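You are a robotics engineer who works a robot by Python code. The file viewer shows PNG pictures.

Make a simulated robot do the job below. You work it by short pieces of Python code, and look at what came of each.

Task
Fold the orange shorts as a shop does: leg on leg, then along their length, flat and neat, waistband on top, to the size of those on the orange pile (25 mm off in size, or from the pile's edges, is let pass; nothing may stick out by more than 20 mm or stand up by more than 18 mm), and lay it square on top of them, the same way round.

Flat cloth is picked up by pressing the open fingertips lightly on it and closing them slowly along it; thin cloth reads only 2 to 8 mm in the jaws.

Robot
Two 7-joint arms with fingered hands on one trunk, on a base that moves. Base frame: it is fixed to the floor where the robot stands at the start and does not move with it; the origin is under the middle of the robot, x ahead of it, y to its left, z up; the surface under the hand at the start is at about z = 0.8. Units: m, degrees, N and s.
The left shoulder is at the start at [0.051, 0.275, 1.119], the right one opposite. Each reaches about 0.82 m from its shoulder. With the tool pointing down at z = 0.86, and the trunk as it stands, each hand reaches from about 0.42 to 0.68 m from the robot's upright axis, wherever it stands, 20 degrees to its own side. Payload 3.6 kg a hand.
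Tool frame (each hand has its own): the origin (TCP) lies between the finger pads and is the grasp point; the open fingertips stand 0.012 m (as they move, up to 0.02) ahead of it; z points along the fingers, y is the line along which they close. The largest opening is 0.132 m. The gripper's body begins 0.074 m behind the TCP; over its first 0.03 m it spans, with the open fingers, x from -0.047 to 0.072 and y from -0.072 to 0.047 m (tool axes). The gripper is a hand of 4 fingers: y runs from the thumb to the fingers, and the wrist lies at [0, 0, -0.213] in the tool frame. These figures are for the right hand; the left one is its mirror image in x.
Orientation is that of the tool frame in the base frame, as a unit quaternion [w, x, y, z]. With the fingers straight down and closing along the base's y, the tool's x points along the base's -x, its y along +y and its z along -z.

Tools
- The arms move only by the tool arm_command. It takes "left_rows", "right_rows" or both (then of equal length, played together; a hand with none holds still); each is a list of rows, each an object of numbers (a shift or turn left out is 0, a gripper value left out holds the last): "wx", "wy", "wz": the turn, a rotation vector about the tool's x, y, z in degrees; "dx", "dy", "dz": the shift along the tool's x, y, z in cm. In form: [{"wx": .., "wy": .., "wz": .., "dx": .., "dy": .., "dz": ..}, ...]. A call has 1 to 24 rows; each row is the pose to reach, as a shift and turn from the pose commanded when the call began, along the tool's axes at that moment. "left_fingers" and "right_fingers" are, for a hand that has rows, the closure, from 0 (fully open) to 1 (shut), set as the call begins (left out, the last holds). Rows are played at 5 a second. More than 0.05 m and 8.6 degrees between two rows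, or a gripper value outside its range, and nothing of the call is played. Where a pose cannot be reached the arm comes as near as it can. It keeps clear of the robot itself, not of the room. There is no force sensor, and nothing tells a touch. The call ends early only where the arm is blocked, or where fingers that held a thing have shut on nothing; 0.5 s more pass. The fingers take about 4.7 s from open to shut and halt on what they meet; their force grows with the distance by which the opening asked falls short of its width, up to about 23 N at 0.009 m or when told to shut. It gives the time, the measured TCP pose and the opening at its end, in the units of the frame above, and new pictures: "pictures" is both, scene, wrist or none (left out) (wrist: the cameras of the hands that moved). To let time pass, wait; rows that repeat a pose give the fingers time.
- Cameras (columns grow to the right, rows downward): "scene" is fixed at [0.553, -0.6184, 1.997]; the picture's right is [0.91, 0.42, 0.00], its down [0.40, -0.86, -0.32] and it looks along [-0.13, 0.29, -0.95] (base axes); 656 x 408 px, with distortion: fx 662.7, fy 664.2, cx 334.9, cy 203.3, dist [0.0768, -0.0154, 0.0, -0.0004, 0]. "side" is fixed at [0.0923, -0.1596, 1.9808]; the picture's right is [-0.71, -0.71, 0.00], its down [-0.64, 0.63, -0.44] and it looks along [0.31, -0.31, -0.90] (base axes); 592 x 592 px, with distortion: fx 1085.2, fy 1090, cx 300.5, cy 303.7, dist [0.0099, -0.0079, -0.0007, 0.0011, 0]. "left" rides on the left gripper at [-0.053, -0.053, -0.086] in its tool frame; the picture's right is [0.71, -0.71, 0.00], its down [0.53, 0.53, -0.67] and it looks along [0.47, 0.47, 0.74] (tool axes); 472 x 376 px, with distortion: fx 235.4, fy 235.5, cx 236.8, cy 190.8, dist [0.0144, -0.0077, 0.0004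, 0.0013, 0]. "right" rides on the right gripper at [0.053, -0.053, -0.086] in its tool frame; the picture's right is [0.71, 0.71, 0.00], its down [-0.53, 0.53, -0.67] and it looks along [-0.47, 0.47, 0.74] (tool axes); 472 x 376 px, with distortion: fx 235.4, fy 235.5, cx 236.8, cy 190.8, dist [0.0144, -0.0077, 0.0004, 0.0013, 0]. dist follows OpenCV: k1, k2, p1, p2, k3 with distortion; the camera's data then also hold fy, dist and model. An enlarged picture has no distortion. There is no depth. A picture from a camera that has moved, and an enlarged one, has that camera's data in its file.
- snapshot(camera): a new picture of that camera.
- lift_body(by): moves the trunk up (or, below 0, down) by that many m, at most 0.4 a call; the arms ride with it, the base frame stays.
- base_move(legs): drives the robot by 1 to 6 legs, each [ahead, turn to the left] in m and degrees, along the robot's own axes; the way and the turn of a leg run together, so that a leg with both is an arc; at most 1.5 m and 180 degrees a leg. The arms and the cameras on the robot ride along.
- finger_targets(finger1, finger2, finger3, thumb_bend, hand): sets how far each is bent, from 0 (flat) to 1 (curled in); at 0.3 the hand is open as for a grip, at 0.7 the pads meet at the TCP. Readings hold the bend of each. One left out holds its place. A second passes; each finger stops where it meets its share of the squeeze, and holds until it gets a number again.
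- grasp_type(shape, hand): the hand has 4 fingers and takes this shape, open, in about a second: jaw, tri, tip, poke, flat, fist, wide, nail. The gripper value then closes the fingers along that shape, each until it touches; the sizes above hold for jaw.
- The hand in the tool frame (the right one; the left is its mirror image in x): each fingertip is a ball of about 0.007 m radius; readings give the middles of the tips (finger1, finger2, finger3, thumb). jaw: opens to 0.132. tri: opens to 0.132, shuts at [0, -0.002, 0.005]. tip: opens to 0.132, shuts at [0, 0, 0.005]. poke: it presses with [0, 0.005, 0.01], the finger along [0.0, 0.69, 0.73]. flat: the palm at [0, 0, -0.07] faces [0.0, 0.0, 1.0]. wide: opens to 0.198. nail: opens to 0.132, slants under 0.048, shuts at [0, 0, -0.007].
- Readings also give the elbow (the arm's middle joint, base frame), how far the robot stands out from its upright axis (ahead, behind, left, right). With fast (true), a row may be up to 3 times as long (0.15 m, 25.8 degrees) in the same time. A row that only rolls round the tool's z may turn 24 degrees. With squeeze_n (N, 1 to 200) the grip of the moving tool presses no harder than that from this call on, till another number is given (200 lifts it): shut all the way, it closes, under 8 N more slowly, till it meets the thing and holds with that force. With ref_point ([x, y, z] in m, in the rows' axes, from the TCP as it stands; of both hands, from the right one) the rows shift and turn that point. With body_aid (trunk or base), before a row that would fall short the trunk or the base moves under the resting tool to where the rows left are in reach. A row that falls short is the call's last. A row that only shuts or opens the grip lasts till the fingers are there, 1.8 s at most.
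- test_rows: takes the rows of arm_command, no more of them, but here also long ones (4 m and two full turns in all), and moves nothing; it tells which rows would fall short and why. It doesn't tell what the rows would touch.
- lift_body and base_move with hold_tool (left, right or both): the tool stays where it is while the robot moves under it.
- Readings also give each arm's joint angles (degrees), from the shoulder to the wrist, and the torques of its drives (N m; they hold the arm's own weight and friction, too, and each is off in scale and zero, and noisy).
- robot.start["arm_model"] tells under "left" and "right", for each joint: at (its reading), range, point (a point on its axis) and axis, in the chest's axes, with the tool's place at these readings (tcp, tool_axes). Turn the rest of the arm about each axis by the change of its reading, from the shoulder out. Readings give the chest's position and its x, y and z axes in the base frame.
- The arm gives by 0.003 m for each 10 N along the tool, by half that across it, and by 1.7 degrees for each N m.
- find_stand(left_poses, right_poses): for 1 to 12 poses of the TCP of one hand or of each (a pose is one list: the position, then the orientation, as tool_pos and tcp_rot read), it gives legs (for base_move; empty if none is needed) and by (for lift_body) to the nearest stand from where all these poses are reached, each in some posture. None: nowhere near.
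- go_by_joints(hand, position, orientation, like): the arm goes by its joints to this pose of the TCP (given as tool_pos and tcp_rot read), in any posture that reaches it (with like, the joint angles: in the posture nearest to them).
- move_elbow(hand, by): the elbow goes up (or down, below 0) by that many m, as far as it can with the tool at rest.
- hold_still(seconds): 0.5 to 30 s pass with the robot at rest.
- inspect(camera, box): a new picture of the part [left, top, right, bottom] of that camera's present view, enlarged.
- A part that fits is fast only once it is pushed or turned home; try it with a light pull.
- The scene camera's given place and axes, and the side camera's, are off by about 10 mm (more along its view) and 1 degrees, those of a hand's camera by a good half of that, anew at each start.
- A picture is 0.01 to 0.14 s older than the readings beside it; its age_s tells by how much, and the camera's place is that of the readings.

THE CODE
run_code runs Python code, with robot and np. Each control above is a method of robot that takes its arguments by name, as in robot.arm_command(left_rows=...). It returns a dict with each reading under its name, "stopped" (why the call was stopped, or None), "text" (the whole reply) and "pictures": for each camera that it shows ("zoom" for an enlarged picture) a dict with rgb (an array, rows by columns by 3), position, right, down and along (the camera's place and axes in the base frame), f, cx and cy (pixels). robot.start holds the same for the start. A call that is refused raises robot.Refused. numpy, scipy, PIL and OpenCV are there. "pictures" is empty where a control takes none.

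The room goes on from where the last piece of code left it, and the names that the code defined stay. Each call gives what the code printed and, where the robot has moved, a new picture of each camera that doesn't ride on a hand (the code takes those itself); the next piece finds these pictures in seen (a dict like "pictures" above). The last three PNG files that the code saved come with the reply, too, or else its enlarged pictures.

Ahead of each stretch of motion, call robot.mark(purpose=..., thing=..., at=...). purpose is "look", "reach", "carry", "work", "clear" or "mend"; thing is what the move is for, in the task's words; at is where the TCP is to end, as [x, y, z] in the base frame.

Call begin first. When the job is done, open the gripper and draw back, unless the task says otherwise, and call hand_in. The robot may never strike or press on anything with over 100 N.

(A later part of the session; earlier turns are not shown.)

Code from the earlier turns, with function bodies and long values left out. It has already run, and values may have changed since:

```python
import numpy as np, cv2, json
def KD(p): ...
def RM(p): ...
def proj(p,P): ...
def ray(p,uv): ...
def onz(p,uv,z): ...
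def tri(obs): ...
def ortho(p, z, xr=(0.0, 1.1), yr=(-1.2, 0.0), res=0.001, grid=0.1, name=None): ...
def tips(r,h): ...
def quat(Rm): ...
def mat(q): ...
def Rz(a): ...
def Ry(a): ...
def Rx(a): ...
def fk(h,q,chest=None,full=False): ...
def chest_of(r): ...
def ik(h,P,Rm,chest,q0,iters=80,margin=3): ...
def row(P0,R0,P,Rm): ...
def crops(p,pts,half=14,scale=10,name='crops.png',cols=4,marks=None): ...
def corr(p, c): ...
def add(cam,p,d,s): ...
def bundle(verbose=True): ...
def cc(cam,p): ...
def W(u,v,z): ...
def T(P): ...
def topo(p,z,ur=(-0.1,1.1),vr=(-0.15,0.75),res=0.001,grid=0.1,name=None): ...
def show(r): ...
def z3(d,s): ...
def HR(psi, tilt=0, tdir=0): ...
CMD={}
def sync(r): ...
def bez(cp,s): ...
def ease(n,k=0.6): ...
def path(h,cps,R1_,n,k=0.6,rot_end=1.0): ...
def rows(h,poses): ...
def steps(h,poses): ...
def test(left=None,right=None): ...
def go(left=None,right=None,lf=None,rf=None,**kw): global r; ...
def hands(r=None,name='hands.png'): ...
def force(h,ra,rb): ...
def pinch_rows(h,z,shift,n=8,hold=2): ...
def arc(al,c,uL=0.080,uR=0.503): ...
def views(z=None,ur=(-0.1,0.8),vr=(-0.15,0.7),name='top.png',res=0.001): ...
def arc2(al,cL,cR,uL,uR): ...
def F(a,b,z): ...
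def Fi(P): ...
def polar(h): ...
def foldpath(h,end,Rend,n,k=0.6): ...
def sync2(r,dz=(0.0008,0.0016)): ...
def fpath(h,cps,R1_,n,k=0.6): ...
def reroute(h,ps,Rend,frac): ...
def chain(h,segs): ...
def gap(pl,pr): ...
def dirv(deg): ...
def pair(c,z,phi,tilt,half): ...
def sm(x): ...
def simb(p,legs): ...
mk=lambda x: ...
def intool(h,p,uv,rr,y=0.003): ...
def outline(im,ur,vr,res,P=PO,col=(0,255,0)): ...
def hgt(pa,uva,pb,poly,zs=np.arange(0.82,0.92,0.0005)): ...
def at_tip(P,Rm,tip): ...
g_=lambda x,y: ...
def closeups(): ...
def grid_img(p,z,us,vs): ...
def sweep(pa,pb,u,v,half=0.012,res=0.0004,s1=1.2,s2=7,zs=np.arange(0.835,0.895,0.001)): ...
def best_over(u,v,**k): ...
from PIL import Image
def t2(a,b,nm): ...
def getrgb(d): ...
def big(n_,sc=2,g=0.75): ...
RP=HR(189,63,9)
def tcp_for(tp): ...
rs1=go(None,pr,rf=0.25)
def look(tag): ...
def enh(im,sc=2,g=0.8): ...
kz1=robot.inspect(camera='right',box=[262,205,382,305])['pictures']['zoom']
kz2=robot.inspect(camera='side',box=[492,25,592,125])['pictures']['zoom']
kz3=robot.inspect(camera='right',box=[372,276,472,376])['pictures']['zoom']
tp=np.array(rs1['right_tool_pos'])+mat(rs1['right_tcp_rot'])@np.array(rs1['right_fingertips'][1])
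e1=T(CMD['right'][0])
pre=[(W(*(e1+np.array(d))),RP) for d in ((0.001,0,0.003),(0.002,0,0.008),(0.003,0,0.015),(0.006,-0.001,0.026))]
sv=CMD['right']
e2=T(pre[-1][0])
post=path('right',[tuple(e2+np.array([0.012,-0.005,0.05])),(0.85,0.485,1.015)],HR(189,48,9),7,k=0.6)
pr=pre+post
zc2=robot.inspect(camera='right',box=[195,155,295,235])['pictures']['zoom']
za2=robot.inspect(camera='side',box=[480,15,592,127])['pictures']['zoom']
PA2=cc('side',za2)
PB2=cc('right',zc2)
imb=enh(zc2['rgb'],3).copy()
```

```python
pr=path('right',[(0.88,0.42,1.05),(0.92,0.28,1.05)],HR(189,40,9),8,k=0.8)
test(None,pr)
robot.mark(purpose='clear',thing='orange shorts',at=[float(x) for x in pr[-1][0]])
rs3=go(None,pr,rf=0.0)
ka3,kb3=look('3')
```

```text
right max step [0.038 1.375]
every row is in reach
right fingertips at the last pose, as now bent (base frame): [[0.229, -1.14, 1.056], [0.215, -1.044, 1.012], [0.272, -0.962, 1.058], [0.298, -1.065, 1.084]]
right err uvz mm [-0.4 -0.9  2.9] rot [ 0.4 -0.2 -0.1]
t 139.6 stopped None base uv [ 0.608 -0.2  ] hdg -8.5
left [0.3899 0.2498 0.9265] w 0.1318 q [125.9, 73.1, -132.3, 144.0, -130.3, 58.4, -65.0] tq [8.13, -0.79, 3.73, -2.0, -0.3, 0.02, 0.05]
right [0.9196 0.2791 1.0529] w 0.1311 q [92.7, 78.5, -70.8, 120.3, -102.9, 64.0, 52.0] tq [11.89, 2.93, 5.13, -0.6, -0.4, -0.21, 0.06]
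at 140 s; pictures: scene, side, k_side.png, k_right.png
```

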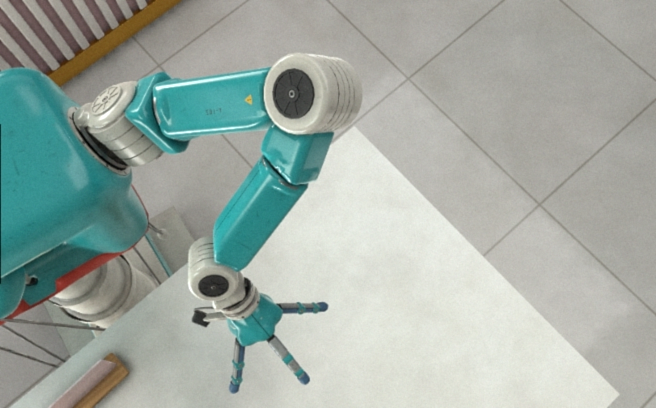

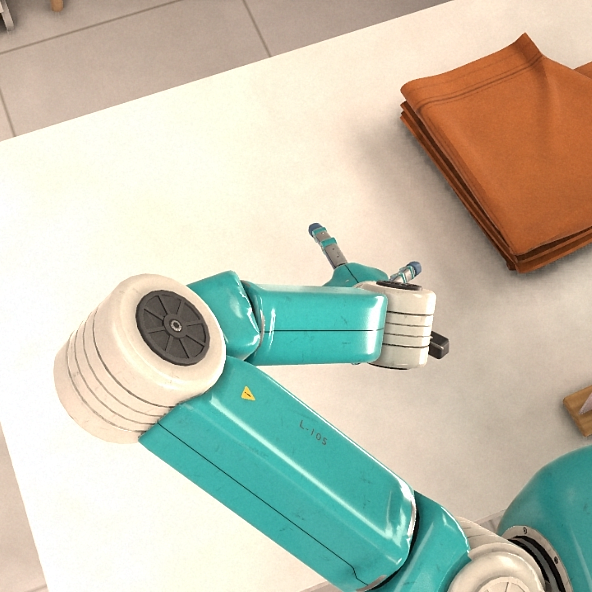

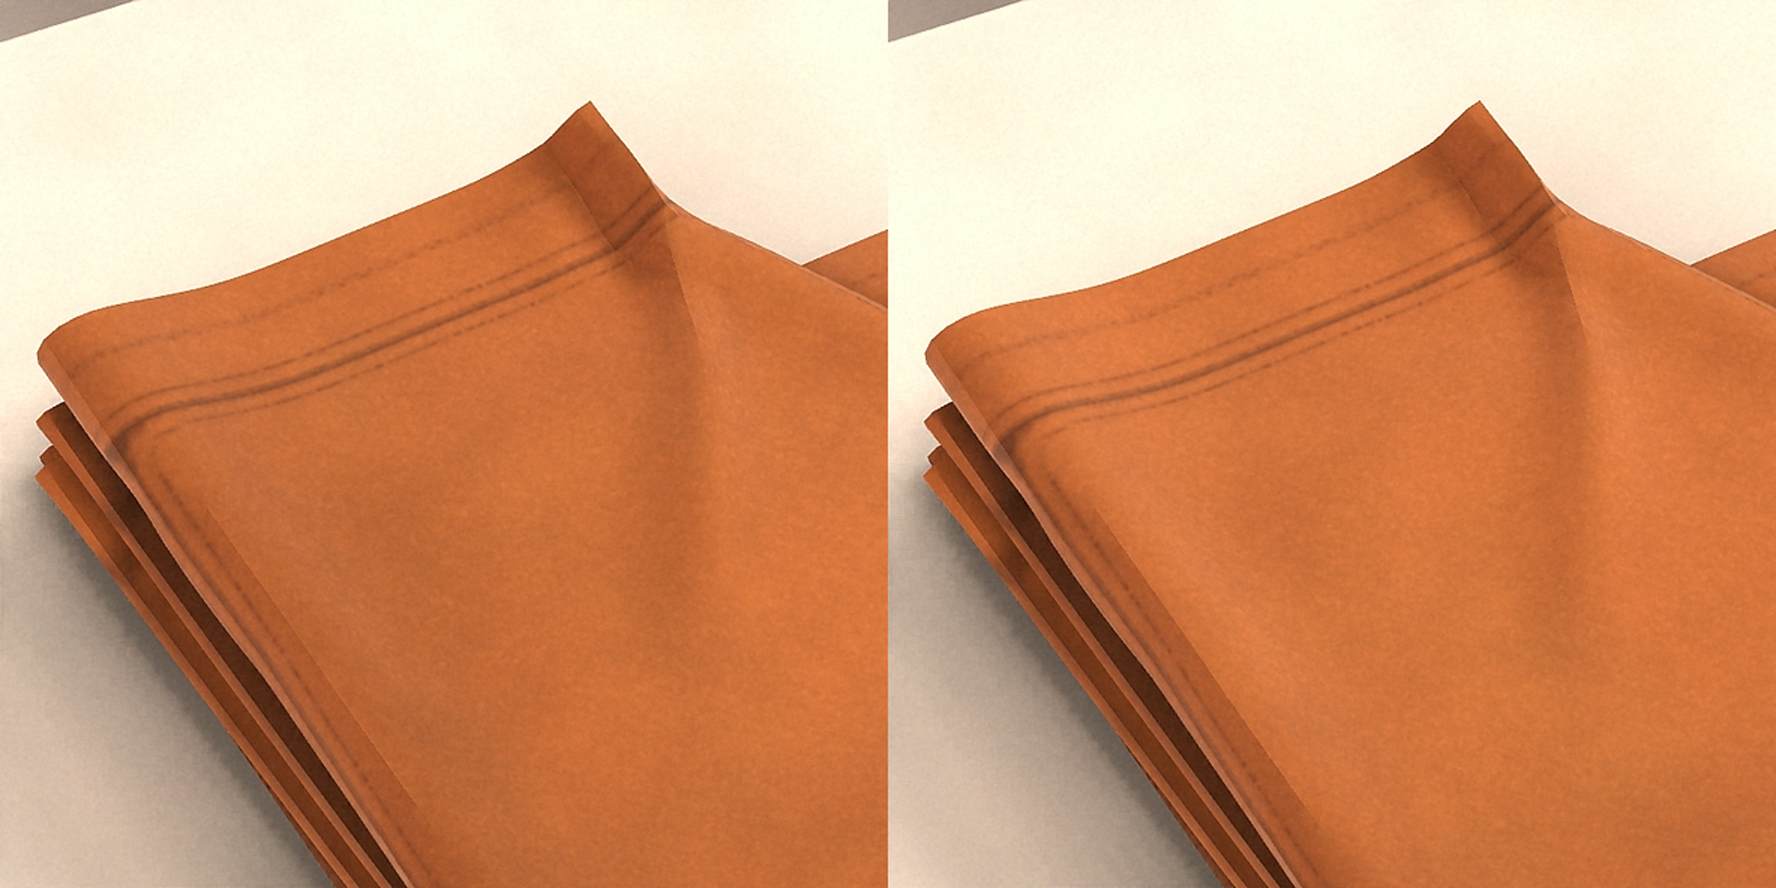

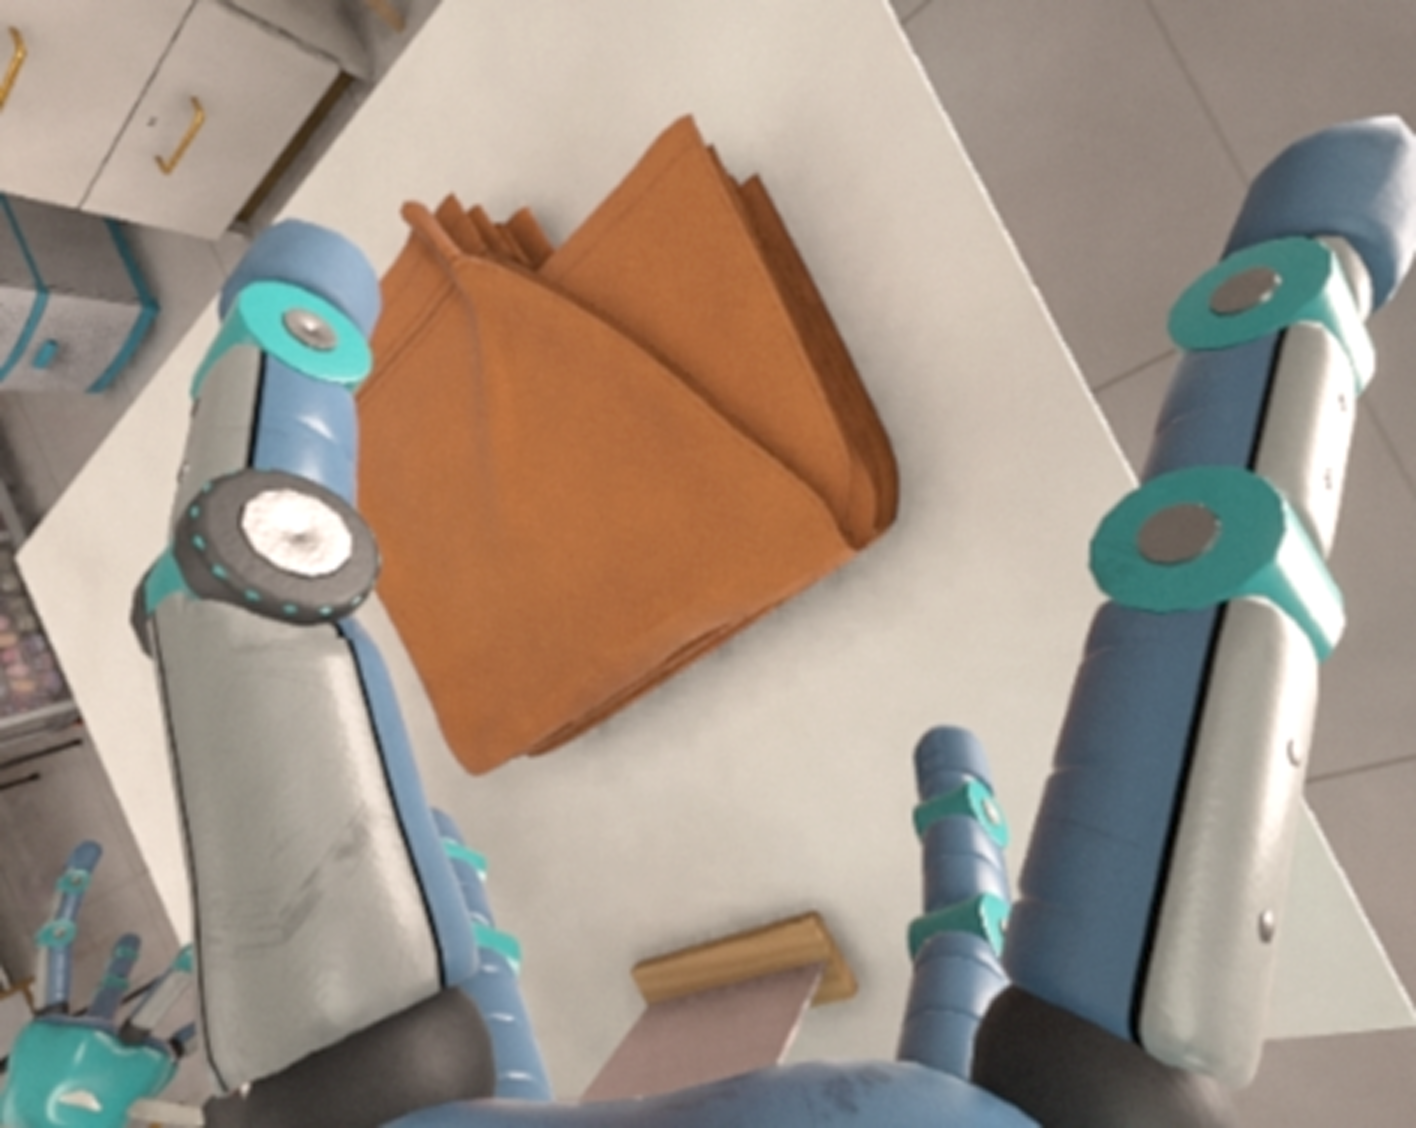

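Request:
hand_in()

```text
Handed in.
```

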